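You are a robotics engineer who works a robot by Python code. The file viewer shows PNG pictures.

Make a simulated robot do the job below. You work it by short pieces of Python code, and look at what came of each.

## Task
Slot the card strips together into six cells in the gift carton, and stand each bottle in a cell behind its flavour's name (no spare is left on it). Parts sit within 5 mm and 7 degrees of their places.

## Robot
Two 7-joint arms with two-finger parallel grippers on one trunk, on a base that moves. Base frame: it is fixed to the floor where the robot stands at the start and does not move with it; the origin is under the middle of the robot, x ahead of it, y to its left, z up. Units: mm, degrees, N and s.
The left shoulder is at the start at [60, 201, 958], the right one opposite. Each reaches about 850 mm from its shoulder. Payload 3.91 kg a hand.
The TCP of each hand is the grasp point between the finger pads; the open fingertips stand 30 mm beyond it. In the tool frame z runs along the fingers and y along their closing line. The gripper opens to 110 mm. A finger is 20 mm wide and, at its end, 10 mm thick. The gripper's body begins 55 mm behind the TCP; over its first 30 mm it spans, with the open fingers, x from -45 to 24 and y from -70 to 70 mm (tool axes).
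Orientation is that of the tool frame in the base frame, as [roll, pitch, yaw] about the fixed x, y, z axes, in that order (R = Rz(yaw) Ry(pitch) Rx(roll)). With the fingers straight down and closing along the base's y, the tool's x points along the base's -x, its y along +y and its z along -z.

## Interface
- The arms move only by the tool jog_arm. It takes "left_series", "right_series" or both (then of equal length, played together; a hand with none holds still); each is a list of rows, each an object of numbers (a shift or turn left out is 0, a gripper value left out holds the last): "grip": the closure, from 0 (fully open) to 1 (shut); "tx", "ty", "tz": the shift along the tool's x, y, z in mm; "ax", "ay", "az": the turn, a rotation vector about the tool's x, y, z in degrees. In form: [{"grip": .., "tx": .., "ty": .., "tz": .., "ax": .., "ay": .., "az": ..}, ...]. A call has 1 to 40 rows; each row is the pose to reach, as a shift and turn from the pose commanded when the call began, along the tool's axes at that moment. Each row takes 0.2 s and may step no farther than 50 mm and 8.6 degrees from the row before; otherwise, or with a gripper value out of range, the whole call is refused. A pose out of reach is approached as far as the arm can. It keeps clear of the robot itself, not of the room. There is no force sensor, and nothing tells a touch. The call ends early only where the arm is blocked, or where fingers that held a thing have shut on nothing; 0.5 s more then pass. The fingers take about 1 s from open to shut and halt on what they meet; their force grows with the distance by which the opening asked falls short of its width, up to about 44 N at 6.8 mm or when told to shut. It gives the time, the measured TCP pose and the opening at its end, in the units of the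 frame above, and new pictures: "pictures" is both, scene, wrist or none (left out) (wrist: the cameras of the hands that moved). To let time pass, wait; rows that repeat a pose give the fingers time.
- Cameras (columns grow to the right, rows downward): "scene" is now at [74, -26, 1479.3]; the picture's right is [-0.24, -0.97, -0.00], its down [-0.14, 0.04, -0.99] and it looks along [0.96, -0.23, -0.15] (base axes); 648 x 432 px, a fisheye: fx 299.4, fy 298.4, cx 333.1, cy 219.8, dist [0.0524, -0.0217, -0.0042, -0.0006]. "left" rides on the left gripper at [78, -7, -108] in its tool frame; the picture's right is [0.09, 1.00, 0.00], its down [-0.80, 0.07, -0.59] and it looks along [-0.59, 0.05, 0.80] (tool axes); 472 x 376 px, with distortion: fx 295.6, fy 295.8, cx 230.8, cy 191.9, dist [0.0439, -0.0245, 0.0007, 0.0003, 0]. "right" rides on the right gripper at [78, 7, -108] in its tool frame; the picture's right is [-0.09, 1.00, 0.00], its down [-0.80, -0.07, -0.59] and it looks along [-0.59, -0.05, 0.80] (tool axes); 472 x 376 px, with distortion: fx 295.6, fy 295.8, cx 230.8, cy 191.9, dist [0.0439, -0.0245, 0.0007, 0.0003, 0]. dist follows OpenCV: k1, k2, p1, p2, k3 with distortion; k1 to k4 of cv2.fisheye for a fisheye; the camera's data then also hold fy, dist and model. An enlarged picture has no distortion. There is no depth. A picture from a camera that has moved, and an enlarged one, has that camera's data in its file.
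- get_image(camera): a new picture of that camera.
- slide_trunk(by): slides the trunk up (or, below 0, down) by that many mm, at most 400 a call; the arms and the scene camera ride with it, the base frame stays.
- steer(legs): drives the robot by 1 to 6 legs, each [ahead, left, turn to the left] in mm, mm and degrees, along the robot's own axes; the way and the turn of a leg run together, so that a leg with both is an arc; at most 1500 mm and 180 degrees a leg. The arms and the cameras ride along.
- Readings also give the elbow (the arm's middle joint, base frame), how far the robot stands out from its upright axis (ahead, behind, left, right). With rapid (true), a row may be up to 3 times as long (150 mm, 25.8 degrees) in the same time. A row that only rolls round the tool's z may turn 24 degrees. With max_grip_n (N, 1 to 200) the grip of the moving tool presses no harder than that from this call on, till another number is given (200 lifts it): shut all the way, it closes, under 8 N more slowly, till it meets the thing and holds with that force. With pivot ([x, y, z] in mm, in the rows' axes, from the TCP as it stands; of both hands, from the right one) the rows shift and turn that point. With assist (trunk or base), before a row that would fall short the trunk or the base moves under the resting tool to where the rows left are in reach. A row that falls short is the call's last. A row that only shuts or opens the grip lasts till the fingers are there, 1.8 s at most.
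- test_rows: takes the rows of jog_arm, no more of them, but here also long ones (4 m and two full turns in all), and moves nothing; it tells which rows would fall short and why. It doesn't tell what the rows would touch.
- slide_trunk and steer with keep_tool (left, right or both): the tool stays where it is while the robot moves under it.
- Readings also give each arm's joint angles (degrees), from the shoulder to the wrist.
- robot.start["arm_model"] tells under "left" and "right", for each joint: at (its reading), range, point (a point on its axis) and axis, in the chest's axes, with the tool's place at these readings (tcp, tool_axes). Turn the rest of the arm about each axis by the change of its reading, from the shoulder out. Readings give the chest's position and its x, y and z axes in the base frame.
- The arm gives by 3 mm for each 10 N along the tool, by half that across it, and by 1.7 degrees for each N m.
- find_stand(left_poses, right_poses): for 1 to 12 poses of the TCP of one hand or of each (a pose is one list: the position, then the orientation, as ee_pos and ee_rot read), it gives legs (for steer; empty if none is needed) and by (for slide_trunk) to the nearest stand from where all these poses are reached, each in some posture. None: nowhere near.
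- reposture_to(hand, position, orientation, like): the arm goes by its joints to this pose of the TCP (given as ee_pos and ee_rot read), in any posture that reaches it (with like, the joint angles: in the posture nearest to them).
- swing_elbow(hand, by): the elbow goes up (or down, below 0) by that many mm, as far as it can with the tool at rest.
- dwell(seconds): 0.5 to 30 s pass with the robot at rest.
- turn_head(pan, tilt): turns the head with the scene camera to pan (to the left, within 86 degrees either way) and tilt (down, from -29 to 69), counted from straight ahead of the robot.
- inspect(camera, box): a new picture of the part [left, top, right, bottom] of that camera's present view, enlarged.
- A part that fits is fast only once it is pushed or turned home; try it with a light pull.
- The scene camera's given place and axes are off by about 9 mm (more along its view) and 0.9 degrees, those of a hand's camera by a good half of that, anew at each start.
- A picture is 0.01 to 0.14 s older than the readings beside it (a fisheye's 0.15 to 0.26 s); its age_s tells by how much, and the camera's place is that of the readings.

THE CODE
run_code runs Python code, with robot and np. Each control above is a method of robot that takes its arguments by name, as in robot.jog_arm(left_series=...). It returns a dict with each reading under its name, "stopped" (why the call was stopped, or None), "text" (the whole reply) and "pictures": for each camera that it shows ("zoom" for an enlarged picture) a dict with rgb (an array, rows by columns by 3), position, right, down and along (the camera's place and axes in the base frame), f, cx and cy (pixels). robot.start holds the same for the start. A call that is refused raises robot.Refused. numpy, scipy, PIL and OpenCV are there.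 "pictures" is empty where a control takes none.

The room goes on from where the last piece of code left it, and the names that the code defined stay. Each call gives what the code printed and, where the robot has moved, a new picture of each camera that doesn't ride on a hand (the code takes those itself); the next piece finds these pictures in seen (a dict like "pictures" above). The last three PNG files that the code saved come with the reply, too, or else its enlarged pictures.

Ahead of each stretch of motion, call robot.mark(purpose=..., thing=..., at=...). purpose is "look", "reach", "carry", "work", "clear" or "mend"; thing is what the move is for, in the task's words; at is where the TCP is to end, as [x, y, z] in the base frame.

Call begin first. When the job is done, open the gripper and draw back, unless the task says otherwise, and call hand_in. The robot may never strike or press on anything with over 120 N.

Request:
begin()

```text
The code runs in /workdir/runs/start0.
time: 0.0
left_ee_pos: [376.2, 31.3, 1208.7]
left_ee_rot: [180.0, -0.1, -180.0]
left_width: 110.1
left_joint angles: [-50.6, 24.6, -9.8, 54.0, -12.0, 114.6, 37.4]
left_elbow: [149.4, 205.2, 1282.8]
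right_ee_pos: [333.0, -348.0, 1200.0]
right_ee_rot: [180.0, 0.0, 179.8]
right_width: 109.8
right_joint angles: [21.3, -2.1, 23.1, 66.6, -21.1, 114.4, -7.0]
right_elbow: [47.7, -312.7, 1277.5]
trunk travel left (down, up): [-402.0, 188.0]
robot x, y, heading: [-1.1, 4.8, 0.2]
stands out: [429.0, 287.0, 298.0, 419.0]
chest position: [1.3, -1.3, 958.0]
chest axes: [[1.0, 0.0, -0.0012], [0.0, 1.0, 0.0007], [0.0012, -0.0007, 1.0]]
head pan, tilt: [-13.7, 8.4]
at 0 s; pictures: scene
```

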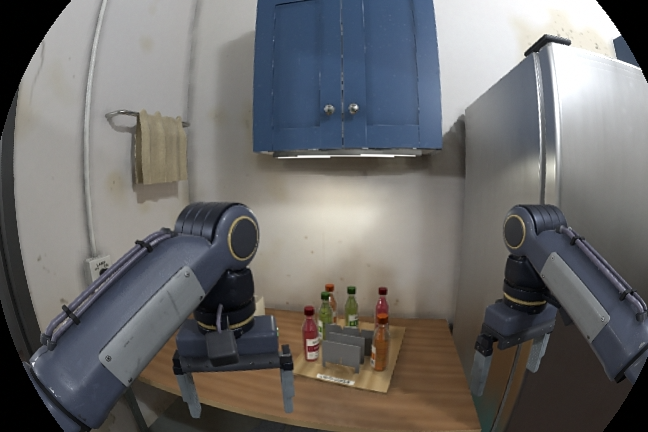

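```python
print(robot.start.keys())
print(robot.start['arm_model'])
from PIL import Image
robot.mark(purpose="look", thing="gift carton", at=[376,31,1208])
r=robot.turn_head(pan=-8,tilt=38)
print(r['text'])
p=r['pictures']['scene']
print({k:v for k,v in p.items() if k!='rgb'})
a=robot.get_image(camera='left'); b=robot.get_image(camera='right')
Image.fromarray(a['pictures']['left']['rgb']).save('l.png'); Image.fromarray(b['pictures']['right']['rgb']).save('r.png')
print(a['text'])
```

```text
dict_keys(['stopped', 'text', 'time', 'left_ee_pos', 'left_ee_rot', 'left_width', 'left_joint angles', 'left_elbow', 'right_ee_pos', 'right_ee_rot', 'right_width', 'right_joint angles', 'right_elbow', 'trunk travel left (down, up)', 'robot x, y, heading', 'stands out', 'chest position', 'chest axes', 'head pan, tilt', 'pictures', 'arm_model'])
{'left': {'at': [-50.57, 24.65, -9.77, 54.03, -11.99, 114.58, 37.43], 'range': [[-129.0, 129.0], [-84.0, 118.0], [-147.0, 147.0], [2.0, 152.0], [-164.0, 164.0], [-115.0, 115.0], [-172.0, 172.0]], 'point': [[59.0, 146.8, -151.0], [58.9, 202.1, 0.1], [85.6, 203.1, 98.0], [148.0, 205.4, 326.2], [220.1, 150.2, 367.8], [373.2, 33.0, 456.3], [373.2, 32.9, 386.3]], 'axis': [[-0.0011, 0.3436, 0.9391], [0.7727, 0.5964, -0.2173], [-0.2637, -0.0097, -0.9646], [0.6634, 0.724, -0.1887], [-0.7216, 0.5525, -0.4172], [0.6079, 0.794, 0.0001], [-0.0012, 0.0007, 1.0]], 'slides': [False, False, False, False, False, False, False], 'tcp': [373.4, 32.8, 251.3], 'tool_axes': [[-1.0, 0.0, -0.0012], [0.0, 1.0, -0.0007], [0.0012, -0.0007, -1.0]]}, 'right': {'at': [21.27, -2.08, 23.14, 66.65, -21.15, 114.37, -7.03], 'range': [[-129.0, 129.0], [-84.0, 118.0], [-147.0, 147.0], [2.0, 152.0], [-164.0, 164.0], [-115.0, 115.0], [-172.0, 172.0]], 'point': [[59.0, -145.6, -150.8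], [58.9, -200.7, 0.4], [55.3, -234.1, 96.1], [47.1, -312.1, 319.3], [137.3, -323.4, 360.7], [328.9, -347.3, 448.5], [329.0, -347.3, 378.5]], 'axis': [[0.0011, 0.3422, -0.9396], [0.3624, 0.8756, 0.3193], [-0.0349, -0.3297, 0.9435], [-0.0328, 0.9439, 0.3286], [0.9032, -0.1128, 0.4141], [0.1238, 0.9923, 0.0002], [0.0017, 0.0, -1.0]], 'slides': [False, False, False, False, False, False, False], 'tcp': [329.2, -347.3, 243.5], 'tool_axes': [[-1.0, 0.0015, -0.0017], [0.0015, 1.0, 0.0], [0.0017, 0.0, -1.0]]}}
time: 1.3
left_ee_pos: [376.3, 31.4, 1208.4]
left_ee_rot: [179.9, -0.1, -180.0]
left_width: 110.1
left_joint angles: [-50.5, 24.7, -9.8, 54.0, -12.0, 114.6, 37.4]
left_elbow: [149.4, 205.2, 1282.8]
right_ee_pos: [333.2, -347.8, 1200.3]
right_ee_rot: [180.0, -0.1, 179.8]
right_width: 109.8
right_joint angles: [21.2, -2.0, 23.2, 66.5, -21.2, 114.5, -7.0]
right_elbow: [47.7, -312.7, 1277.5]
trunk travel left (down, up): [-402.0, 188.0]
robot x, y, heading: [-1.1, 4.8, 0.2]
stands out: [430.0, 287.0, 298.0, 419.0]
chest position: [1.3, -1.3, 958.0]
chest axes: [[1.0, 0.0, -0.0012], [0.0, 1.0, 0.0007], [0.0012, -0.0007, 1.0]]
head pan, tilt: [-8.1, 37.9]
{'position': array([  67.2,  -14.5, 1426.1]), 'right': array([-1.404e-01, -9.901e-01, -5.000e-04]), 'down': array([-0.6095,  0.0869, -0.788 ]), 'along': array([ 0.7802, -0.1103, -0.6157]), 'f': 299.4, 'cx': 333.1, 'cy': 219.8, 'fy': 298.4, 'dist': array([ 0.0524, -0.0217, -0.0042, -0.0006]), 'model': 'fisheye', 'age_s': 0.202}
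taken
at 1 s; pictures: scene, l.png, r.png
```

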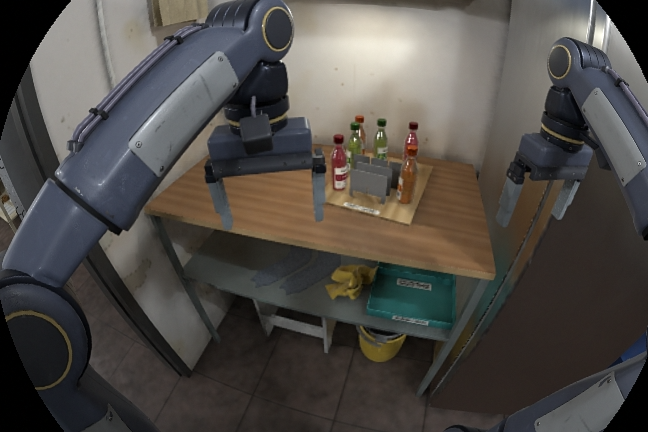

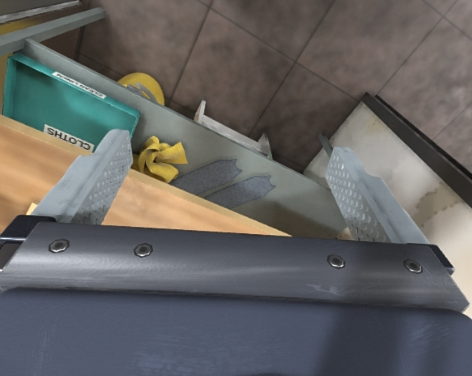

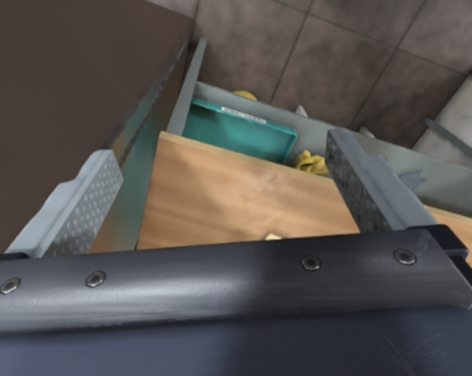

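```python
def zoom(box,name,cam='scene'):
    r=robot.inspect(camera=cam,box=box); p=r['pictures']['zoom']; Image.fromarray(p['rgb']).save(name); return p
z1=zoom([310,105,450,225],'z1.png')
print({k:v for k,v in z1.items() if k!='rgb'}, z1['rgb'].shape)
z2=zoom([140,100,340,240],'z2.png')
z3=zoom([130,90,510,340],'z3.png')
S0=seen['scene']
```

```text
{'position': array([  67.2,  -14.5, 1426.1]), 'right': array([-1.404e-01, -9.901e-01, -5.000e-04]), 'down': array([-0.6095,  0.0869, -0.788 ]), 'along': array([ 0.7802, -0.1103, -0.6157]), 'f': 1273.4, 'cx': 102.8, 'cy': 580.7, 'age_s': 0.202} (648, 648, 3)
at 1 s; pictures: z1.png, z2.png, z3.png
```

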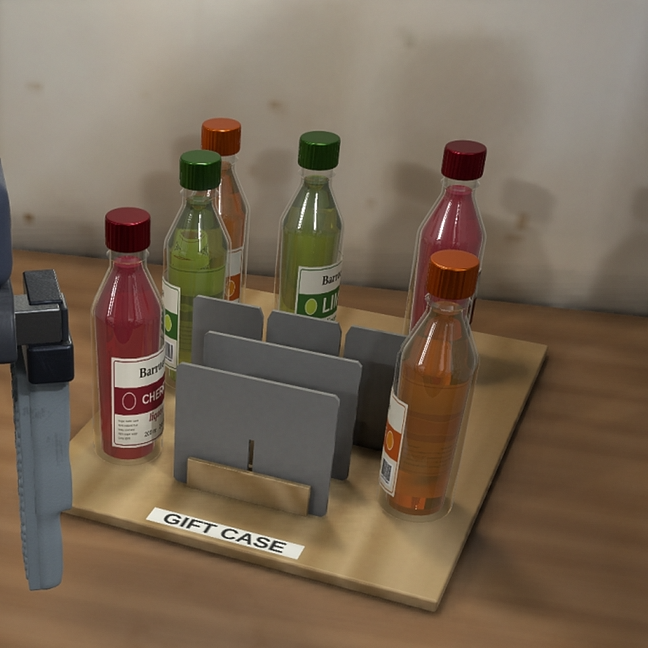

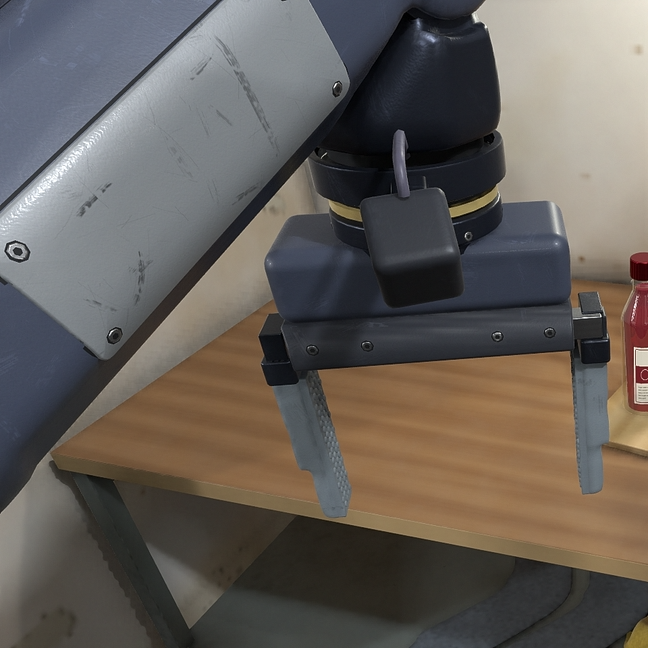

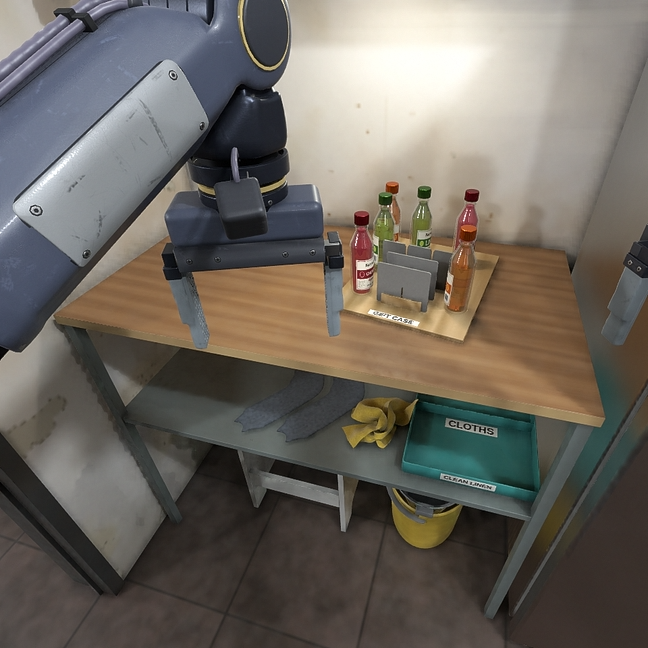

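```python
import cv2
from scipy.spatial.transform import Rotation as Rot
def ray(p,u,v):
    f=p['f']; fy=p.get('fy',f)
    if 'dist' in p:
        K=np.array([[f,0,p['cx']],[0,fy,p['cy']],[0,0,1.]])
        pt=np.array([[[u,v]]],float)
        if p.get('model')=='fisheye': x,y=cv2.fisheye.undistortPoints(pt,K,np.array(p['dist'],float))[0,0]
        else: x,y=cv2.undistortPoints(pt,K,np.array(p['dist'],float))[0,0]
    else: x=(u-p['cx'])/f; y=(v-p['cy'])/fy
    d=x*np.array(p['right'])+y*np.array(p['down'])+np.array(p['along'])
    return np.array(p['position'],float), d/np.linalg.norm(d)
def proj(p,P):
    P=np.atleast_2d(np.array(P,float))-np.array(p['position'])
    c=np.stack([P@p['right'],P@p['down'],P@p['along']],1)
    f=p['f']; fy=p.get('fy',f); K=np.array([[f,0,p['cx']],[0,fy,p['cy']],[0,0,1.]])
    if 'dist' in p:
        if p.get('model')=='fisheye': return cv2.fisheye.projectPoints(c[None],np.zeros(3),np.zeros(3),K,np.array(p['dist'],float))[0].reshape(-1,2)
        return cv2.projectPoints(c,np.zeros(3),np.zeros(3),K,np.array(p['dist'],float))[0].reshape(-1,2)
    return np.stack([f*c[:,0]/c[:,2]+p['cx'],fy*c[:,1]/c[:,2]+p['cy']],1)
def atz(p,u,v,z):
    o,d=ray(p,u,v); return o+d*(z-o[2])/d[2]
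def tri(*rs):
    A=np.zeros((3,3));b=np.zeros(3)
    for o,d in rs:
        M=np.eye(3)-np.outer(d,d);A+=M;b+=M@o
    X=np.linalg.solve(A,b)
    return X,[round(float(np.linalg.norm(np.cross(X-o,d))),1) for o,d in rs]
np.set_printoptions(precision=1,suppress=True)
Lp=a['pictures']['left'];Rp=b['pictures']['right']
print({k:v for k,v in Rp.items() if k!='rgb'})
X,e=tri(ray(Rp,161,134),ray(z3,604,419));print(X,e)
H=X[2]
for n,(u,v) in dict(nl=(55,314),nr=(604,419),fr=(566,253),fl=(167,237),trayNR=(463,340),trayFR=(499,256)).items(): print(n,atz(z3,u,v,H))
for n,(u,v) in dict(red=(128,452),orange=(416,503),rackl=(187,486),rackr=(308,514)).items(): print(n,atz(z1,u,v,H+5))
S00=robot.start['pictures']['scene']
Image.fromarray(S00['rgb'][250:400,150:450]).resize((1200,600),Image.BICUBIC).save('a.png')
print(atz(S00,264,316,H))
```

```text
{'position': array([ 254.5, -341.4, 1310. ]), 'right': array([0.1, 1. , 0. ]), 'down': array([ 0.8, -0.1,  0.6]), 'along': array([ 0.6, -0.1, -0.8]), 'f': 295.6, 'cx': 230.8, 'cy': 191.9, 'fy': 295.8, 'dist': array([ 0., -0.,  0.,  0.,  0.]), 'model': 'radial', 'age_s': 0.096}
[ 427.1 -451.4  931.9] [3.1, 3.1]
nl [843.2 491.2 931.9]
nr [ 430.3 -450.9  931.9]
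fr [ 946.3 -685.9  931.9]
fl [1187.7  339.8  931.9]
trayNR [ 644.4 -304.6  931.9]
trayFR [ 954.9 -510.4  931.9]
red [ 832.9 -141.1  936.9]
orange [ 741.8 -324.   936.9]
rackl [ 784.  -174.5  936.9]
rackr [ 739.5 -248.2  936.9]
[1178.5  -12.7  931.9]
at 1 s; pictures: a.png
```

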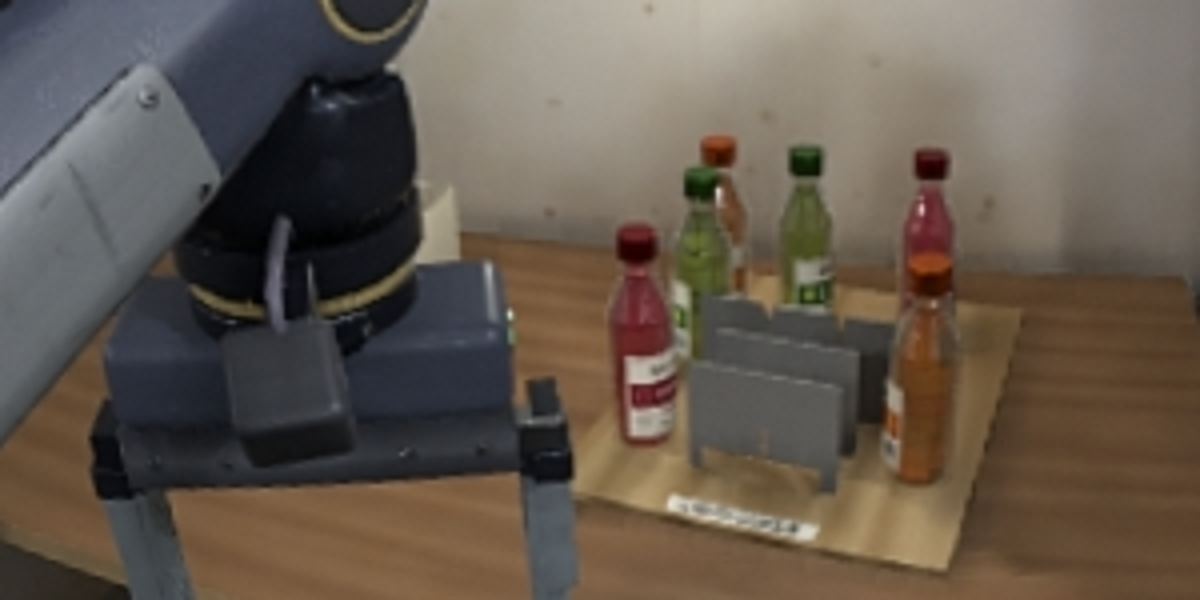

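```python
th=np.radians(-23.7); N=np.array([np.cos(th),np.sin(th),0]); T=np.array([-np.sin(th),np.cos(th),0])
def nt(P): return np.array([P@N,P@T,P[2]])
for n,(u,v) in dict(door=(120,593),wall=(150,545),legNL=(178,521),legNR=(490,617),fr1=(508,620),fr2=(600,645)).items(): print(n,nt(atz(z3,u,v,0)))
for n,(u,v) in dict(door=(190,376),fr1=(430,403),fr2=(500,415)).items(): print(n,nt(atz(S0,u,v,0)))
for n,(u,v) in dict(fr1=(196,22),legNR=(203,40)).items(): print(n,nt(atz(Rp,u,v,0)))
for n,(u,v) in dict(door=(367,95),legNL=(323,137)).items(): print(n,nt(atz(Lp,u,v,0)))
def atn(p,u,v,n):
    o,d=ray(p,u,v); return o+d*(n-o@N)/(d@N)
for n in (800,850,900): print(n,nt(atn(S00,253,151,n)),nt(atn(S00,442,149,n)))
print(nt(atn(S00,264,316,1000)),nt(atn(S00,264,296,1000)))
for P in ([946.3,-685.9,931.9],[1187.7,339.8,931.9],[843.2,491.2,931.9],[430.3,-450.9,931.9]): print(nt(np.array(P)))
print(robot.test_rows(left_series=[dict(tx=100,ty=190,tz=0)])['text'])
```

```text
door [377.2 849.4   0. ]
wall [527.8 853.4   0. ]
legNL [625.9 811.6   0. ]
legNR [ 618.3 -252.2    0. ]
fr1 [ 624.7 -303.5    0. ]
fr2 [ 631. -554.    0.]
door [380.9 858.8   0. ]
fr1 [ 593.4 -312.2    0. ]
fr2 [ 568.2 -678.2    0. ]
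fr1 [ 558.6 -284.4    0. ]
legNR [ 609.4 -242.8    0. ]
door [357.9 881.    0. ]
legNL [608.7 841.5   0. ]
800 [ 800.   344.1 1546.6] [ 800.  -129.1 1547. ]
850 [ 850.   367.5 1551.2] [ 850.  -138.4 1551.7]
900 [ 900.   391.  1555.9] [ 900.  -147.8 1556.3]
[1000.   423.8  977.7] [1000.   417.7 1058.6]
[1142.2 -247.7  931.9]
[951.  788.5 931.9]
[574.6 788.7 931.9]
[ 575.2 -239.9  931.9]
every row is in reach
at 1 s; pictures: scene
```

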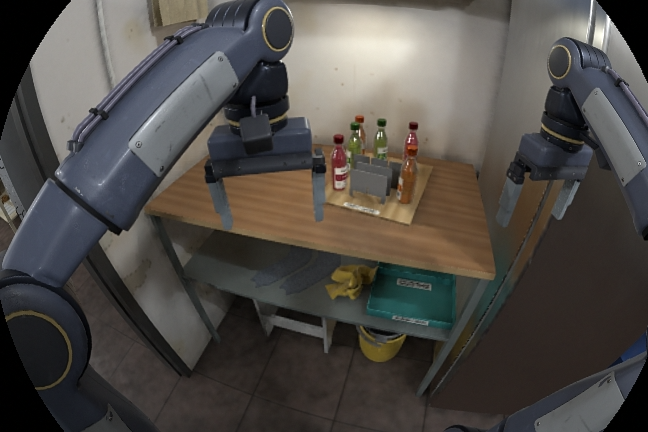

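```python
from scipy.spatial.transform import Slerp
ST=dict(r)   # latest readings
def upd(res):
    for k,v in res.items():
        if k not in('pictures','text'): ST[k]=v
    return res
def pose(h):
    return np.array(ST[h+'_ee_pos'],float), Rot.from_euler('xyz',ST[h+'_ee_rot'],degrees=True)
def path(p0,R0,wps,v=42,w=7.5,blend=40,acc=14,vend=None):
    """wps: list of (pos,R[,speed]); returns smooth list of poses, one per row"""
    P=[np.array(p0,float)]+[np.array(x[0],float) for x in wps]; Rs=[R0]+[x[1] for x in wps]
    V=[(x[2] if len(x)>2 else v) for x in wps]
    L=[max(np.linalg.norm(P[i+1]-P[i]),np.degrees((Rs[i].inv()*Rs[i+1]).magnitude())*v/w,1e-3) for i in range(len(wps))]
    S=np.r_[0,np.cumsum(L)]; sl=Slerp(S,Rot.concatenate(Rs))
    def lin(s): return np.array([np.interp(s,S,[p[k] for p in P]) for k in range(3)])
    B=blend if isinstance(blend,(list,tuple)) else [blend]*(len(wps)-1)
    def at(s):
        s=min(max(s,0),S[-1])
        for i in range(1,len(wps)):
            b=min(B[i-1],L[i-1]/2,L[i]/2)
            if b>0 and abs(s-S[i])<b:
                u=(s-S[i]+b)/(2*b)
                Ra=Slerp([0,1],Rot.concatenate([sl(S[i]-b),Rs[i]]))(u); Rb=Slerp([0,1],Rot.concatenate([Rs[i],sl(S[i]+b)]))(u)
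                return (1-u)**2*lin(S[i]-b)+2*u*(1-u)*P[i]+u*u*lin(S[i]+b), Slerp([0,1],Rot.concatenate([Ra,Rb]))(u)
        return lin(s),sl(s)
    ss=np.linspace(0,S[-1],600); ds=ss[1]
    vm=np.array([V[min(np.searchsorted(S,s,side='right')-1,len(V)-1)] for s in ss],float)
    vm[0]=min(vm[0],3); vm[-1]=min(vm[-1],vend or 2)
    for i in range(1,len(ss)): vm[i]=min(vm[i],np.sqrt(vm[i-1]**2+2*acc*ds))
    for i in range(len(ss)-2,-1,-1): vm[i]=min(vm[i],np.sqrt(vm[i+1]**2+2*acc*ds))
    t=np.r_[0,np.cumsum(2*ds/(vm[1:]+vm[:-1]))]; n=max(1,int(np.ceil(t[-1])))
    return [at(np.interp(t[-1]*k/n,t,ss)) for k in range(1,n+1)]
def torows(p0,R0,poses,grip=None):
    rows=[]
    for i,(p,R) in enumerate(poses):
        d=R0.inv().apply(p-p0); a=(R0.inv()*R).as_rotvec(degrees=True)
        row=dict(tx=float(d[0]),ty=float(d[1]),tz=float(d[2]),ax=float(a[0]),ay=float(a[1]),az=float(a[2]))
        if grip is not None: row['grip']=float(grip)
        rows.append(row)
    return rows
def move(h,wps,grip=None,test=False,pictures=None,extra={},**kw):
    p0,R0=pose(h); rows=torows(p0,R0,path(p0,R0,wps,**kw),grip)
    if test: return len(rows),robot.test_rows(**{h+'_series':rows[:40]})['text']
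    args={h+'_series':rows}; args.update(extra)
    if pictures: args['pictures']=pictures
    res=upd(robot.jog_arm(**args)); p,R=pose(h)
    print(len(rows),'rows; stopped',res['stopped'],'pos',p,'err',p-wps[-1][0],'roterr',(R*wps[-1][1].inv()).as_rotvec(degrees=True),'w',res[h+'_width'],'q',res[h+'_joint angles'])
    return res
def save(p,name,s=1):
    im=Image.fromarray(p['rgb']); 
    if s!=1: im=im.resize((int(im.width*s),int(im.height*s)),Image.BICUBIC)
    im.save(name)
p,R=pose('left')
tgt=np.array([290,265,1205.])
print(move('left',[(tgt,R)],test=True))
robot.mark(purpose="look",thing="gift carton",at=tgt.tolist())
res=move('left',[(tgt,R)])
print(res['text'])
z4=zoom([225,100,335,200],'z4.png')
```

```text
(9, 'every row is in reach')
9 rows; stopped None pos [ 290.6  265.  1203.4] err [ 0.6  0.  -1.6] roterr [-0.1  0.  -0.1] w 110.1 q [-122.2, 18.3, -126.4, 76.6, -5.7, 112.5, -7.8]
time: 5.4
left_ee_pos: [290.6, 265.0, 1203.4]
left_ee_rot: [180.0, -0.1, 179.9]
left_width: 110.1
left_joint angles: [-122.2, 18.3, -126.4, 76.6, -5.7, 112.5, -7.8]
left_elbow: [3.6, 228.3, 1289.7]
right_ee_pos: [331.5, -349.5, 1201.8]
right_ee_rot: [180.0, -0.1, 179.8]
right_width: 109.8
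right_joint angles: [21.2, -2.0, 23.2, 66.5, -21.2, 114.5, -7.0]
right_elbow: [47.7, -312.7, 1277.5]
left joints allow a turn about the tool's z of: [160.0, -210.0]
trunk travel left (down, up): [-402.0, 188.0]
robot x, y, heading: [-1.1, 4.8, 0.2]
stands out: [377.0, 287.0, 335.0, 419.0]
chest position: [0.9, -0.9, 958.1]
chest axes: [[1.0, 0.0, -0.0007], [0.0, 1.0, 0.0003], [0.0007, -0.0003, 1.0]]
head pan, tilt: [-8.1, 37.9]
at 5 s; pictures: scene, z4.png
```

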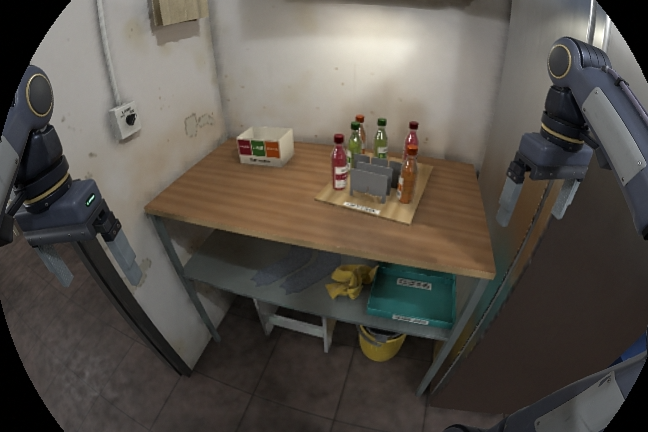

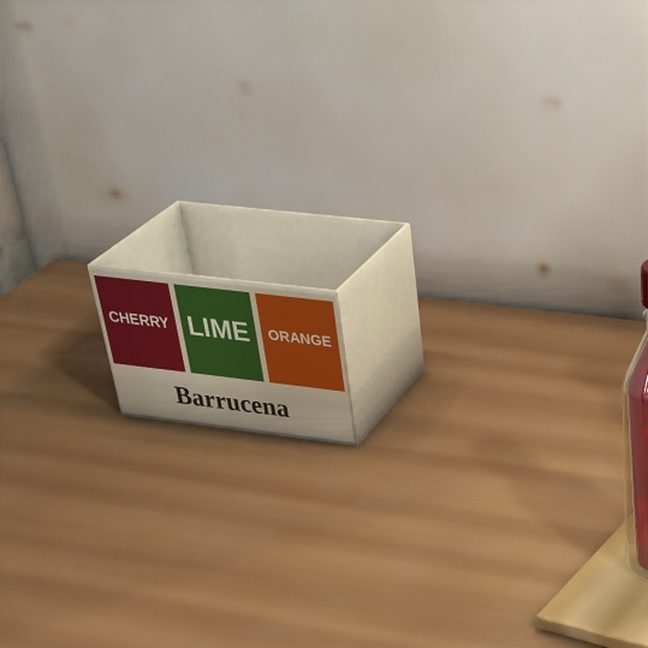

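```python
S1=seen['scene']
cb=[atz(z4,*q,H) for q in [(123,414),(356,443),(424,368)]]
for c in cb: print(nt(c))
print(np.linalg.norm(cb[0]-cb[1]),np.linalg.norm(cb[2]-cb[1]))
up=np.array([0,0,1.])
for c,q in zip(cb,[(89,265),(338,290),(410,223)]): print(tri((c,up),ray(z4,*q)))
z5=zoom([322,108,432,218],'z5.png')
z6=zoom([342,145,410,210],'z6.png')
for n,bq,tq in [('red',(128,452),(127,214)),('orange',(416,503),(454,258))]:
    c=atz(z1,*bq,H+6); print(n,nt(c),tri((c,up),ray(z1,*tq)))
```

```text
[915.1 606.4 931.9]
[919.1 440.8 931.9]
[1034.3  439.4  931.9]
165.6383736639483 115.16173231919102
(array([1081.5,  188. , 1034.6]), [0.6, 0.6])
(array([1018.8,   34.1, 1035. ]), [0.1, 0.1])
(array([1123.6,  -13. , 1035.1]), [0.4, 0.4])
red [817.8 205.2 937.9] (array([ 831.6, -139.5, 1114.2]), [1.3, 1.3])
orange [808.    1.6 937.9] (array([ 741.2, -321.6, 1112.7]), [1.9, 1.9])
at 5 s; pictures: z5.png, z6.png
```

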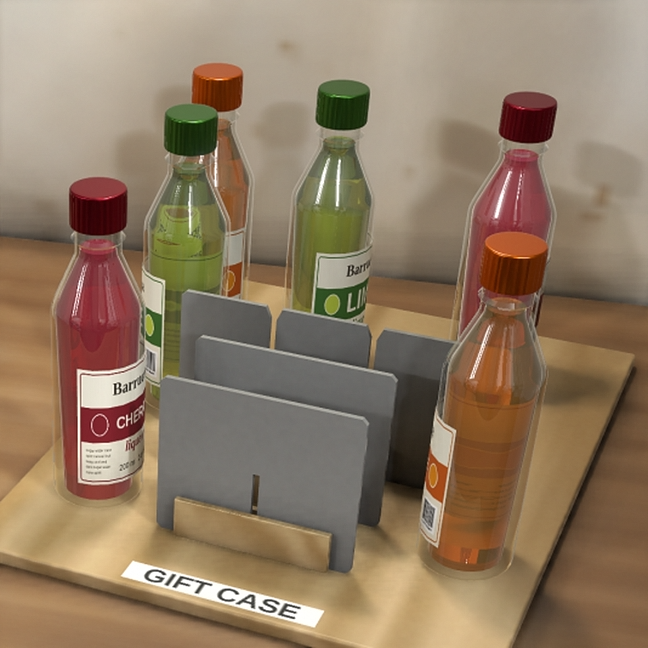

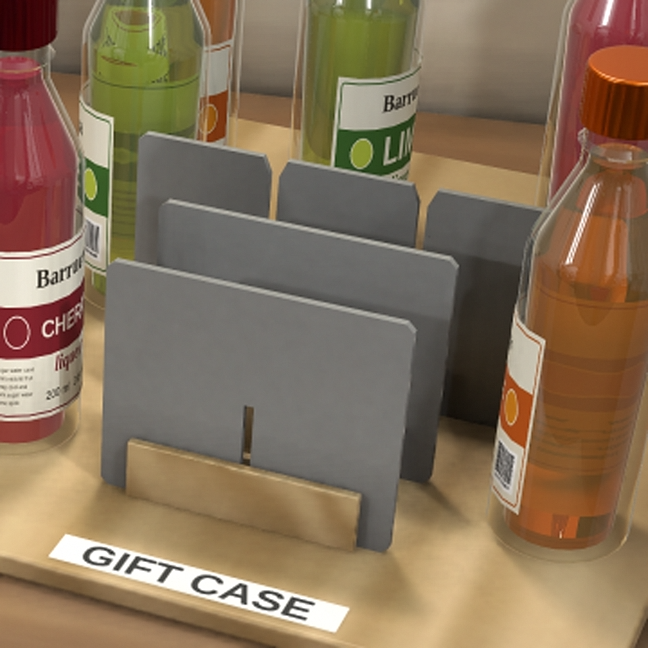

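```python
for n,(u,v) in dict(stoolR=(345,531),stoolL=(256,507),bucket=(422,547)).items(): print(n,nt(atz(z3,u,v,0)))
print('shelf',nt(atn(z3,125,420,600)),nt(atn(z3,528,517,600)))
caps=dict(c1=(98,186),l1=(190,111),o2=(217,71),l2=(343,88),c2=(529,100),o1=(516,242))
for k,q in caps.items(): print(k,nt(atz(z5,*q,1113)))
def W(n,t,z): return n*N+t*T+np.array([0,0,z])
def toolR(zdir,ydir):
    z=np.array(zdir,float);z/=np.linalg.norm(z);y=np.array(ydir,float);y-=z*(y@z);y/=np.linalg.norm(y)
    return Rot.from_matrix(np.c_[np.cross(y,z),y,z])
def P6(p,R): return [float(x) for x in p]+[float(x) for x in R.as_euler('xyz',degrees=True)]
dn=-up
def fs(**k):
    try:
        r=robot.find_stand(**k); print(r['text'])
        return r
    except robot.Refused as e: print('ref',e)
fs(right_poses=[P6(W(976,523,1030),toolR(dn,N))])
fs(right_poses=[P6(W(976,523,1030),toolR(dn,-N))])
fs(left_poses=[P6(W(976,523,1030),toolR(dn,N))])
fs(left_poses=[P6(W(976,523,1030),toolR(dn,N)),P6(W(976,523,1150),toolR(dn,N)),P6(W(880,100,1030),toolR(dn,N))])
fs(right_poses=[P6(W(976,523,1030),toolR(dn,N)),P6(W(976,523,1150),toolR(dn,N)),P6(W(880,100,1030),toolR(dn,N))])
fs(left_poses=[P6(W(976,560,1030),toolR(dn-0.5*T,N))],right_poses=[P6(W(976,490,1030),toolR(dn+N,T))])
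fs(left_poses=[P6(W(1050,500,1030),toolR(dn,N))],right_poses=[P6(W(1050,100,1030),toolR(dn,N))])
```

```text
stoolR [750.  235.3   0. ]
stoolL [747.6 570.5   0. ]
bucket [767.5 -28.6   0. ]
shelf [600.  781.3 577.5] [ 600.  -215.2  587.3]
c1 [ 823.9  208.9 1113. ]
l1 [ 940.1  187.3 1113. ]
o2 [1009.   186.2 1113. ]
l2 [ 999.7  111.8 1113. ]
c2 [1007.8    9.4 1113. ]
o1 [ 811.1    5.  1113. ]
legs: [[525.0, 150.0, 0.0], [0.0, 0.0, 30.0]]
by: 0.0
legs: [[525.0, 150.0, 0.0], [0.0, 0.0, 30.0]]
by: 0.0
legs: [[450.0, 0.0, 0.0], [0.0, 0.0, -60.0]]
by: 0.0
legs: [[525.0, 150.0, 0.0], [0.0, 0.0, -90.0]]
by: 0.0
legs: [[525.0, 150.0, 0.0], [0.0, 0.0, 60.0]]
by: 0.0
legs: [[525.0, 300.0, 0.0], [0.0, 0.0, -30.0]]
by: 100.0
legs: None
by: None
at 5 s; pictures: scene
```

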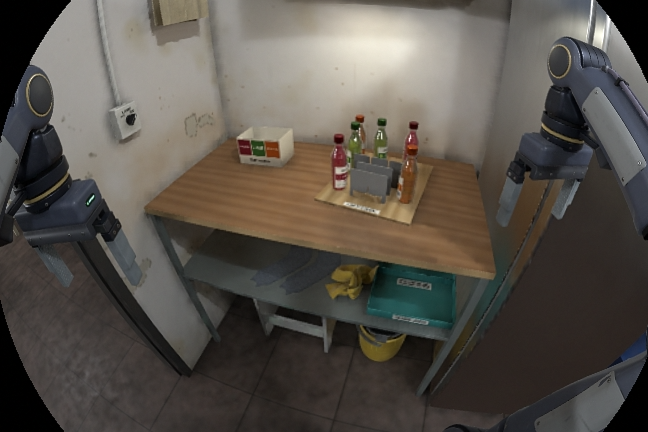

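```python
import time
t0=time.time()
for n in (940,970,1000,1020):
  for tc in (250,330,400):
    r_=robot.find_stand(left_poses=[P6(W(n,tc+200,1000),toolR(dn,N))],right_poses=[P6(W(n,tc-200,1000),toolR(dn,N))])
    if r_['legs']: 
        l=r_['legs']; print(n,tc,l,r_['by'],nt(np.array([l[0][0],l[0][1],0])))
    else: print(n,tc,None)
    if time.time()-t0>40: break
print(time.time()-t0)
from scipy.optimize import least_squares
AM=robot.start['arm_model']
def rod(a,t):
    K=np.array([[0,-a[2],a[1]],[a[2],0,-a[0]],[-a[1],a[0],0]]); return np.eye(3)+np.sin(t)*K+(1-np.cos(t))*K@K
AMn={h:dict(at=np.array(m['at']),pt=np.array(m['point']),ax=np.array(m['axis'])/np.linalg.norm(m['axis'],axis=1)[:,None],tcp=np.array(m['tcp']),R=np.array(m['tool_axes']).T,rng=np.array(m['range'])) for h,m in AM.items()}
def fk(h,q):
    m=AMn[h]; R=np.eye(3); t=np.zeros(3); pts=[]; axs=[]
    for i in range(7):
        pts.append(R@m['pt'][i]+t); axs.append(R@m['ax'][i])
        Ri=rod(m['ax'][i],np.radians(q[i]-m['at'][i])); ti=m['pt'][i]-Ri@m['pt'][i]
        t=R@ti+t; R=R@Ri
    return R@m['tcp']+t, R@m['R'], np.array(pts), np.array(axs)
print(fk('left',ST['left_joint angles'])[:3], ST['left_ee_pos'])
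```

```text
940 250 [[450.0, 0.0, 0.0], [0.0, 0.0, -15.0]] 0.0 [412.  180.9   0. ]
940 330 [[525.0, 150.0, 0.0], [0.0, 0.0, -15.0]] 0.0 [420.4 348.4   0. ]
940 400 [[525.0, 150.0, 0.0], [0.0, 0.0, -15.0]] 0.0 [420.4 348.4   0. ]
970 250 [[450.0, 0.0, 0.0], [0.0, 0.0, -15.0]] 0.0 [412.  180.9   0. ]
970 330 [[525.0, 150.0, 0.0], [0.0, 0.0, -15.0]] 0.0 [420.4 348.4   0. ]
970 400 [[525.0, 150.0, 0.0], [0.0, 0.0, -15.0]] 0.0 [420.4 348.4   0. ]
1000 250 [[450.0, 0.0, 0.0], [0.0, 0.0, -15.0]] 0.0 [412.  180.9   0. ]
1000 330 [[525.0, 150.0, 0.0], [0.0, 0.0, -15.0]] 0.0 [420.4 348.4   0. ]
1000 400 [[525.0, 150.0, 0.0], [0.0, 0.0, -15.0]] 0.0 [420.4 348.4   0. ]
1020 250 None
1020 330 [[525.0, 150.0, 0.0], [0.0, 0.0, -30.0]] 0.0 [420.4 348.4   0. ]
1020 400 [[525.0, 150.0, 0.0], [0.0, 0.0, -30.0]] 0.0 [420.4 348.4   0. ]
1.826737880706787
(array([287.7, 266.2, 246.8]), array([[-1.,  0.,  0.],
       [ 0.,  1., -0.],
       [-0., -0., -1.]]), array([[  59. ,  146.8, -151. ],
       [  58.9,  202. ,    0.1],
       [  41.7,  209.9,   99.8],
       [   1.9,  228. ,  332.3],
       [  93.3,  240.4,  370.5],
       [ 287.5,  266.7,  451.8],
       [ 287.6,  266.5,  381.8]])) [290.6, 265.0, 1203.4]
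at 5 s; pictures: scene
```

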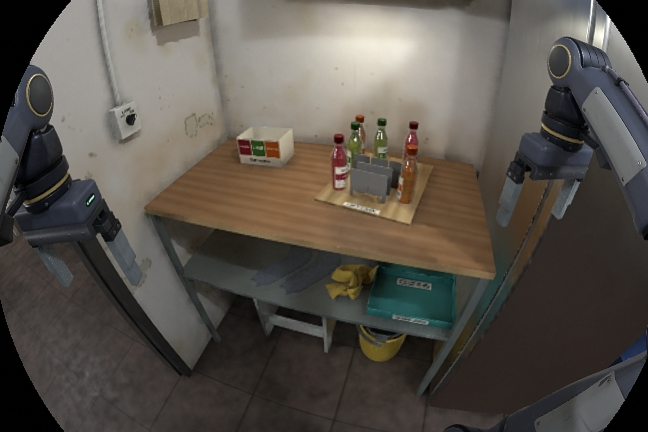

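```python
def chest_of(n,t,hd,z): return W(n,t,z), Rot.from_euler('z',hd,degrees=True).as_matrix()
def ik(h,p,R,ch,q0=None,tries=6,wq=0.02):
    c,Rc=ch; pl=Rc.T@(p-c); Rl=Rc.T@R.as_matrix(); m=AMn[h]
    best=None; rng=np.random.default_rng(0)
    qq=np.array(q0 if q0 is not None else ST[h+'_joint angles'],float)
    for k in range(tries):
        qs=np.clip(qq+(rng.normal(0,35,7) if k else 0),m['rng'][:,0]+2,m['rng'][:,1]-2)
        def f(q):
            a,Ra,_,_=fk(h,q); return np.r_[a-pl,300*Rot.from_matrix(Ra@Rl.T).as_rotvec(),wq*(q-qq)]
        s=least_squares(f,qs,bounds=(m['rng'][:,0]+1,m['rng'][:,1]-1),max_nfev=60)
        e=np.linalg.norm(s.fun[:6])
        if best is None or e<best[0]: best=(e,s.x)
        if e<1: break
    return best
def wristdist(h,p,R,ch):
    c,Rc=ch; w=p-205*R.as_matrix()[:,2]; return np.linalg.norm(w-(c+Rc@AMn[h]['pt'][1]))
m=AMn['right']
for q4 in (2,10,20,30,40,50):
    q=m['at'].copy();q[3]=q4;_,_,pts,_=fk('right',q);print(q4,np.linalg.norm(pts[5]-pts[1]))
def tl(d,a): return dn*np.cos(np.radians(a))+np.array(d)/np.linalg.norm(d)*np.sin(np.radians(a))
keys={'pickL':(W(880,100,1025),toolR(dn,N)),'overL':(W(976,523,1145),toolR(dn,N)),'inL':(W(976,523,1020),toolR(dn,N)),
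'overS':(W(976,551,1145),toolR(dn,T)),'bV':(W(1003,578,1215),toolR(dn,T)),'b30':(W(1003,578,1215),toolR(tl(N+.5*T,30),T-.5*N)),'c2':(W(1008,9,1105),toolR(tl(N-.3*T,30),T+.3*N)),'c2V':(W(1008,9,1215),toolR(dn,T))}
for t_ in (380,430,470):
  for hd in (-24,-12,0):
    ch=chest_of(410,t_,hd,1140)
    print(t_,hd,{k:int(wristdist('right',*v,ch)) for k,v in keys.items()},'L',int(wristdist('left',W(976,570,1020),toolR(tl(-T,30),N),ch)))
```

```text
2 649.9030257807112
10 647.5325096248379
20 640.1430976910682
30 627.8901177683452
40 610.8673210690486
50 589.2050226776902
380 -24 {'pickL': 429, 'overL': 648, 'inL': 619, 'overS': 663, 'bV': 723, 'b30': 620, 'c2': 485, 'c2V': 631} L 517
380 -12 {'pickL': 394, 'overL': 608, 'inL': 577, 'overS': 623, 'bV': 684, 'b30': 582, 'c2': 453, 'c2V': 602} L 558
380 0 {'pickL': 367, 'overL': 567, 'inL': 533, 'overS': 582, 'bV': 645, 'b30': 543, 'c2': 431, 'c2V': 580} L 601
430 -24 {'pickL': 441, 'overL': 623, 'inL': 593, 'overS': 637, 'bV': 697, 'b30': 593, 'c2': 501, 'c2V': 646} L 510
430 -12 {'pickL': 408, 'overL': 582, 'inL': 550, 'overS': 596, 'bV': 658, 'b30': 555, 'c2': 473, 'c2V': 619} L 553
430 0 {'pickL': 386, 'overL': 542, 'inL': 507, 'overS': 555, 'bV': 619, 'b30': 516, 'c2': 455, 'c2V': 600} L 597
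470 -24 {'pickL': 454, 'overL': 605, 'inL': 574, 'overS': 617, 'bV': 678, 'b30': 574, 'c2': 518, 'c2V': 661} L 509
470 -12 {'pickL': 424, 'overL': 564, 'inL': 531, 'overS': 577, 'bV': 639, 'b30': 535, 'c2': 492, 'c2V': 635} L 552
470 0 {'pickL': 405, 'overL': 524, 'inL': 488, 'overS': 536, 'bV': 600, 'b30': 497, 'c2': 476, 'c2V': 619} L 596
at 5 s; pictures: none, as the robot has not moved
```

```python
Lp2=robot.get_image(camera='left')['pictures']['left']; save(Lp2,'l2.png',2); save(Lp,'l1.png',2)
z7=zoom([130,170,510,432],'z7.png')
print(Lp2['position'],Lp['position'])
```

```text
[ 212.5  257.6 1312.2] [ 299.    23.2 1316.5]
at 5 s; pictures: l2.png, l1.png, z7.png
```

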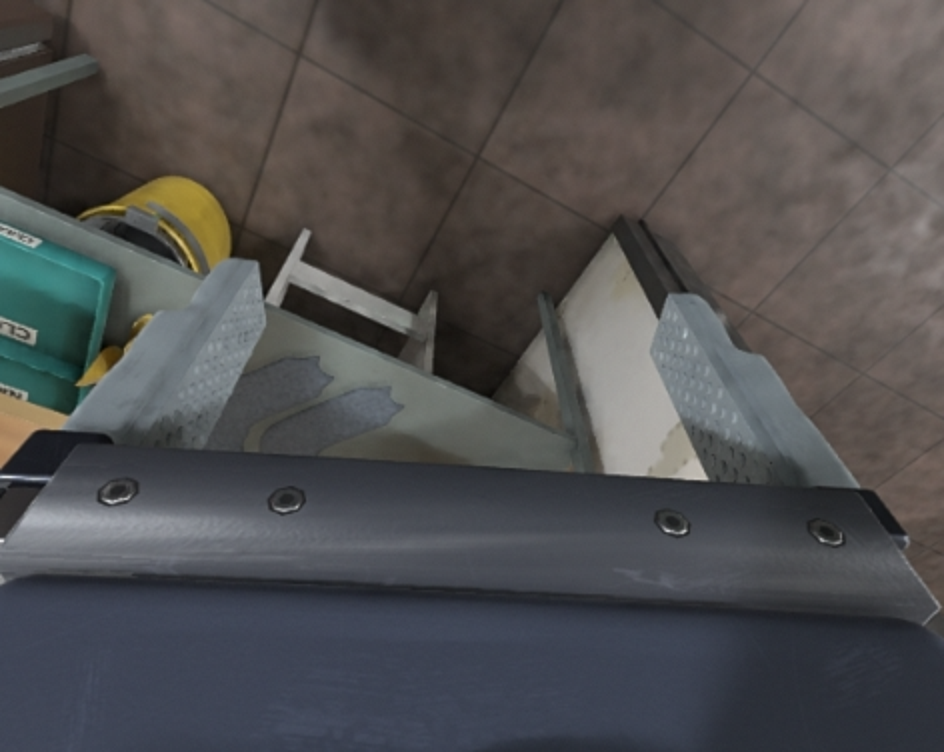

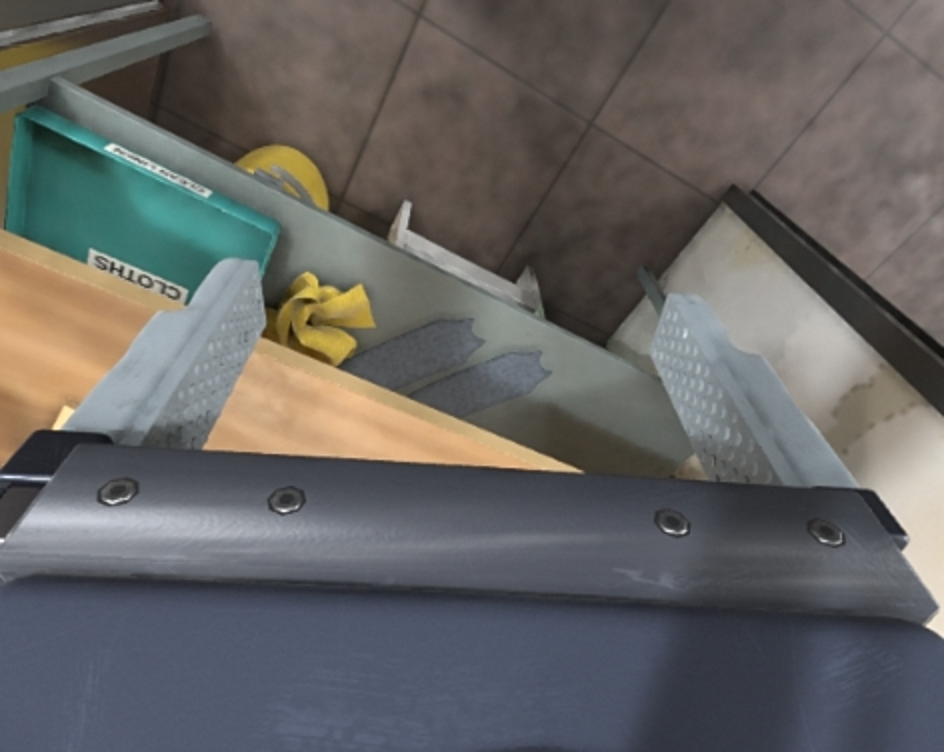

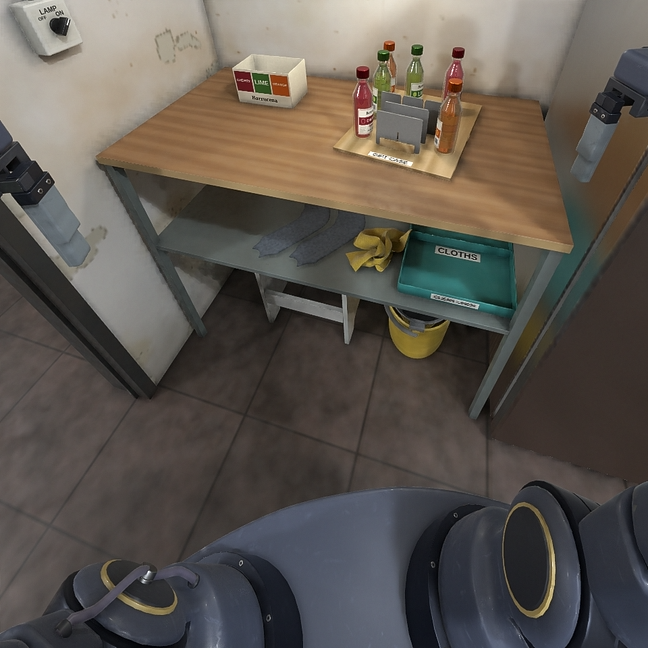

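```python
for foot,top in [((472,417),(546,250)),((478,419),(562,253)),((199,338),(104,166)),((205,336),(122,169))]:
    c=atz(z7,*foot,0); X,e=tri((c,up),ray(z7,*top)); print(nt(c),nt(X),e)
for z in (780,810,840): print([atz(z7,*q,z)[:2] for q in [(185,557),(250,520),(330,494),(400,488),(460,494),(505,503)]])
print([atz(z7,*q,300)[:2] for q in [(185,557),(250,520),(330,494),(400,488),(460,494),(505,503)]])
# front top edge of table from left camera and scene, for several heights
for h in (880,900,915,930):
    print(h,nt(atz(Lp,5,126,h)),nt(atz(Lp,270,235,h)),nt(atz(Rp,161,136,h)),nt(atz(Rp,335,182,h)),nt(atz(z7,573,245,h)),nt(atz(z7,97,157,h)), 'tray',nt(atz(Lp,32,203,h+8)),nt(atz(z7,334,147,h+8)),nt(atz(Rp,271,235,h+8)),nt(atz(z7,451,177,h+8)))
print(tri(ray(Lp,296,62),ray(Lp2,239,78.5)),atz(z7,246,415,0))
```

```text
[ 621.9 -246.4    0. ] [ 626.2 -236.3  856. ] [11.1, 11.1]
[ 621.2 -266.3    0. ] [ 624.2 -260.2  859.8] [6.8, 6.8]
[611.9 822.5   0. ] [607.9 825.2 873.3] [4.8, 4.8]
[625.7 804.    0. ] [626.2 803.7 852.1] [0.5, 0.5]
[array([155.8, 185. ]), array([178.5, 108.7]), array([189.5,   3.4]), array([182.3, -92.2]), array([ 164.8, -171.3]), array([ 147.5, -227.5])]
[array([151.6, 175.7]), array([173.3, 103. ]), array([183.8,   2.6]), array([176.9, -88.5]), array([ 160.2, -164. ]), array([ 143.8, -217.6])]
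[array([147.5, 166.5]), array([168.1,  97.3]), array([178.1,   1.8]), array([171.6, -84.9]), array([ 155.6, -156.7]), array([ 140. , -207.7])]
[array([222.1, 332.7]), array([261.6, 199.8]), array([280.9,  16.3]), array([ 268.3, -150.2]), array([ 237.8, -288.2]), array([ 207.7, -386.2])]
880 [601.8 -72.  880. ] [603.1 419.1 880. ] [ 601.  -247.9  880. ] [591.3  58.3 880. ] [ 634.3 -268.3  880. ] [624.3 866.5 880. ] tray [735.5 -12.5 888. ] [822.8 284.4 888. ] [739.4  -0.8 888. ] [776.3 -23.8 888. ]
900 [586.4 -62.3 900. ] [587.5 406.4 900. ] [ 590.2 -246.1  900. ] [581.   45.8 900. ] [ 613.5 -258.   900. ] [603.8 835.3 900. ] tray [713.5  -5.3 908. ] [794.7 274.3 908. ] [721.9 -10.8 908. ] [749.9 -22.4 908. ]
915 [574.8 -54.9 915. ] [575.9 396.8 915. ] [ 582.2 -244.8  915. ] [573.3  36.4 915. ] [ 597.9 -250.3  915. ] [588.5 811.8 915. ] tray [697.   0. 923.] [773.6 266.8 923. ] [708.8 -18.2 923. ] [730.2 -21.4 923. ]
930 [563.2 -47.6 930. ] [564.3 387.3 930. ] [ 574.1 -243.5  930. ] [565.6  27.  930. ] [ 582.3 -242.5  930. ] [573.2 788.4 930. ] tray [680.5   5.4 938. ] [752.5 259.3 938. ] [695.7 -25.7 938. ] [710.4 -20.3 938. ]
(array([574.8, 323. ,  -7.2]), [0.6, 0.6]) [585.5 293.3   0. ]
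at 5 s; pictures: none, as the robot has not moved
```

```python
z8=zoom([90,85,160,155],'z8.png')
robot.mark(purpose="reach",thing="long card strip",at=[332,-349,1385])
res=upd(robot.slide_trunk(by=183)); print(res['text'])
S2=robot.get_image(camera='scene')['pictures']['scene']
def zat(P,half,name,cam='scene',p=None):
    p=p or robot.get_image(camera=cam)['pictures'][cam]
    u,v=proj(p,P)[0]; h_,w_=p['rgb'].shape[:2]
    u=min(max(u,half),w_-half); v=min(max(v,half),h_-half)
    return zoom([int(u-half),int(v-half),int(u+half),int(v+half)],name,cam)
z9=zat(W(1044,561,950),45,'z9.png'); z10=zat(W(950,110,990),58,'z10.png'); z11=zoom([100,120,510,400],'z11.png')
```

```text
time: 8.1
left_ee_pos: [290.4, 264.9, 1386.0]
left_ee_rot: [179.9, -0.1, -180.0]
left_width: 110.1
left_joint angles: [-122.2, 18.3, -126.3, 76.7, -5.8, 112.4, -7.6]
left_elbow: [2.7, 227.0, 1474.7]
right_ee_pos: [331.7, -346.5, 1382.8]
right_ee_rot: [180.0, -0.1, 179.9]
right_width: 109.8
right_joint angles: [21.1, -2.0, 23.0, 66.6, -21.1, 114.4, -7.0]
right_elbow: [48.5, -311.5, 1459.2]
trunk travel left (down, up): [-585.0, 5.0]
robot x, y, heading: [-1.1, 4.8, 0.2]
stands out: [377.0, 287.0, 335.0, 418.0]
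chest position: [0.7, -0.1, 1141.5]
chest axes: [[1.0, 0.0, -0.0008], [0.0, 1.0, 0.0003], [0.0008, -0.0003, 1.0]]
head pan, tilt: [-8.1, 37.9]
at 8 s; pictures: scene, z9.png, z10.png, z11.png
```

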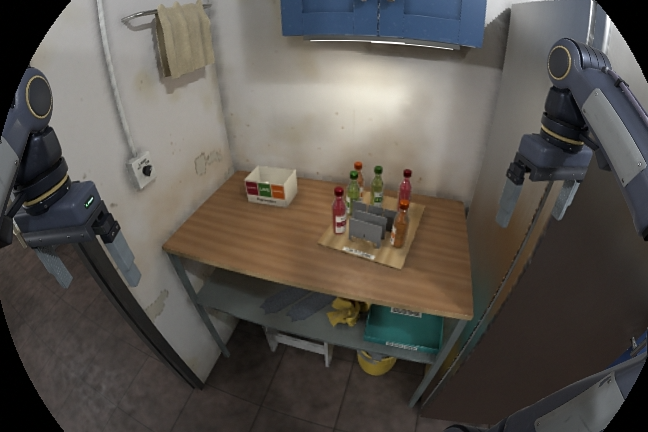

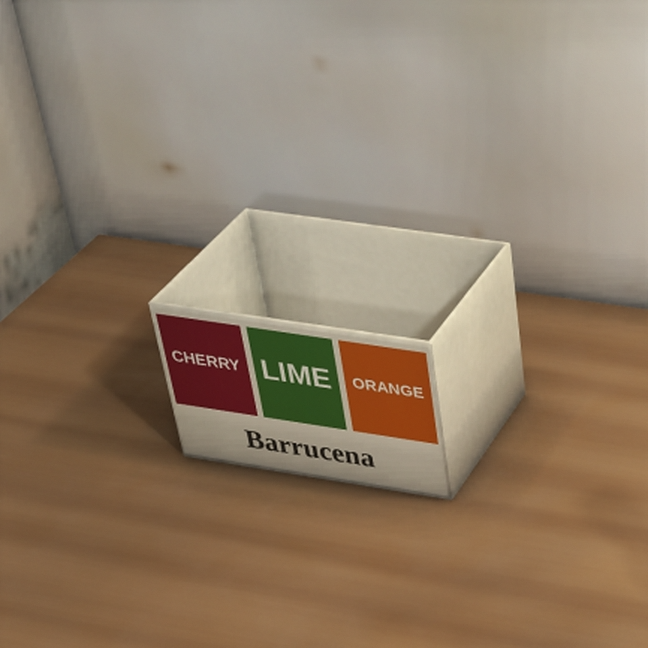

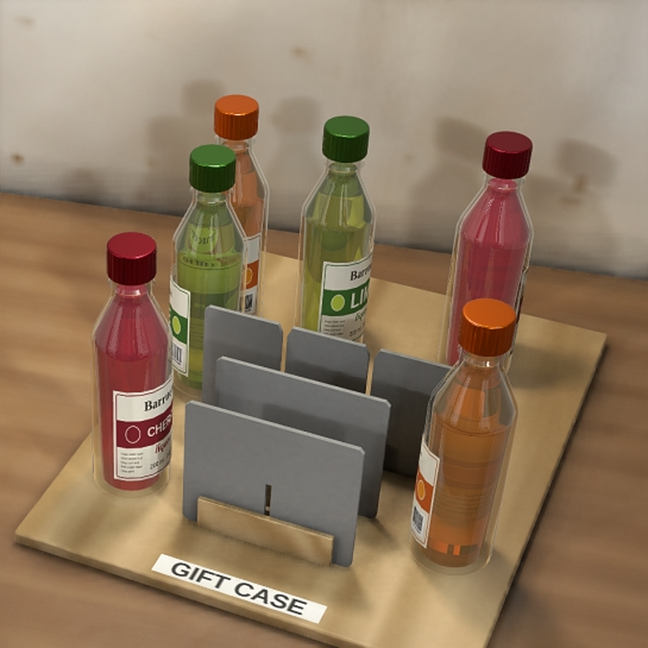

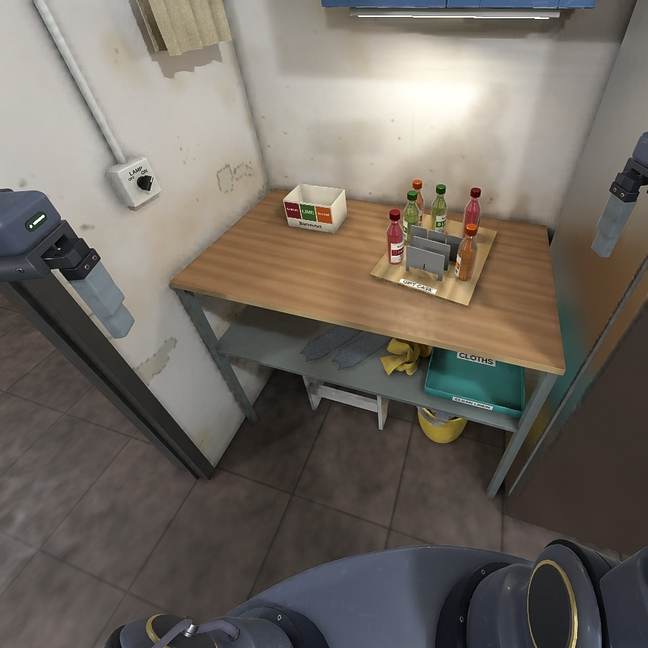

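```python
print(z4['position'],z9['position']); np.set_printoptions(precision=4); print(z4['along'],z9['along']); np.set_printoptions(precision=1)
def T2(name,pa,qa,pb,qb):
    X,e=tri(ray(pa,*qa),ray(pb,*qb)); print(name,nt(X),e); return X
for n,qa,qb in [('FL',(89,265),(149,302)),('FR',(338,290),(431,342)),('BR',(410,223),(510,242)),('BL',(179,202),(246,209)),('bFL',(123,414),(184,455)),('bFR',(356,443),(452,497))]: T2(n,z4,qa,z9,qb)
for n,qb in dict(c1=(131,243),l1=(212,153),o2=(236,103),l2=(346,125),c2=(509,140),o1=(489,310)).items(): T2(n,z5,caps[n],z10,qb)
T2('NL',z7,(97,157),z11,(170,282));T2('NR',z7,(573,245),z11,(565,370));T2('switch',z7,(66,28),z11,(150,184));T2('stool',z7,(348,343),z11,(381,430));T2('door',z7,(150,398),z11,(211,479))
T2('BLt',z4,(57,259),z9,(101,236))
T2('cabL',S00,(253,151),S2,(282,35));T2('cabR',S00,(442,149),S2,(482,46));T2('towel',S00,(139,184),S2,(164,77))
```

```text
[  66.5  -14.  1426.2] [  66.8  -14.  1608.7]
[ 0.7804 -0.1105 -0.6154] [ 0.7804 -0.1105 -0.6155]
FL [ 953.4  633.8 1016.8] [0.7, 0.7]
FR [ 949.1  454.7 1021.5] [0.8, 0.8]
BR [1072.7  456.  1019.7] [1.1, 1.1]
BL [1072.8  632.6 1017. ] [0.7, 0.7]
bFL [951.2 630.8 911. ] [0.7, 0.7]
bFR [948.6 453.7 915.2] [1.7, 1.7]
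c1 [ 849.5  214.5 1102.5] [0.9, 0.9]
l1 [ 968.9  191.9 1102.8] [1.1, 1.1]
o2 [1044.1  191.5 1101.4] [1.0, 1.0]
l2 [1030.4  114.  1102.7] [1.0, 1.0]
c2 [1038.5    8.  1102.8] [1.2, 1.2]
o1 [ 835.1    3.8 1102.9] [0.9, 0.9]
NL [606.9 839.2 897.3] [0.4, 0.4]
NR [ 597.1 -250.6  915.5] [0.7, 0.7]
switch [ 659.6  807.3 1198.8] [1.4, 1.4]
stool [707.3 222.7  97. ] [0.9, 0.9]
door [352.6 794.1 109.4] [2.5, 2.5]
BLt [1185.7  824.8  911.7] [1.4, 1.4]
cabL [ 960.2  421.7 1561.5] [2.3, 2.3]
cabR [1020.8 -167.9 1567.6] [2.5, 2.5]
towel [ 848.2  822.2 1469.8] [6.3, 6.3]
at 8 s; pictures: none, as the robot has not moved
```

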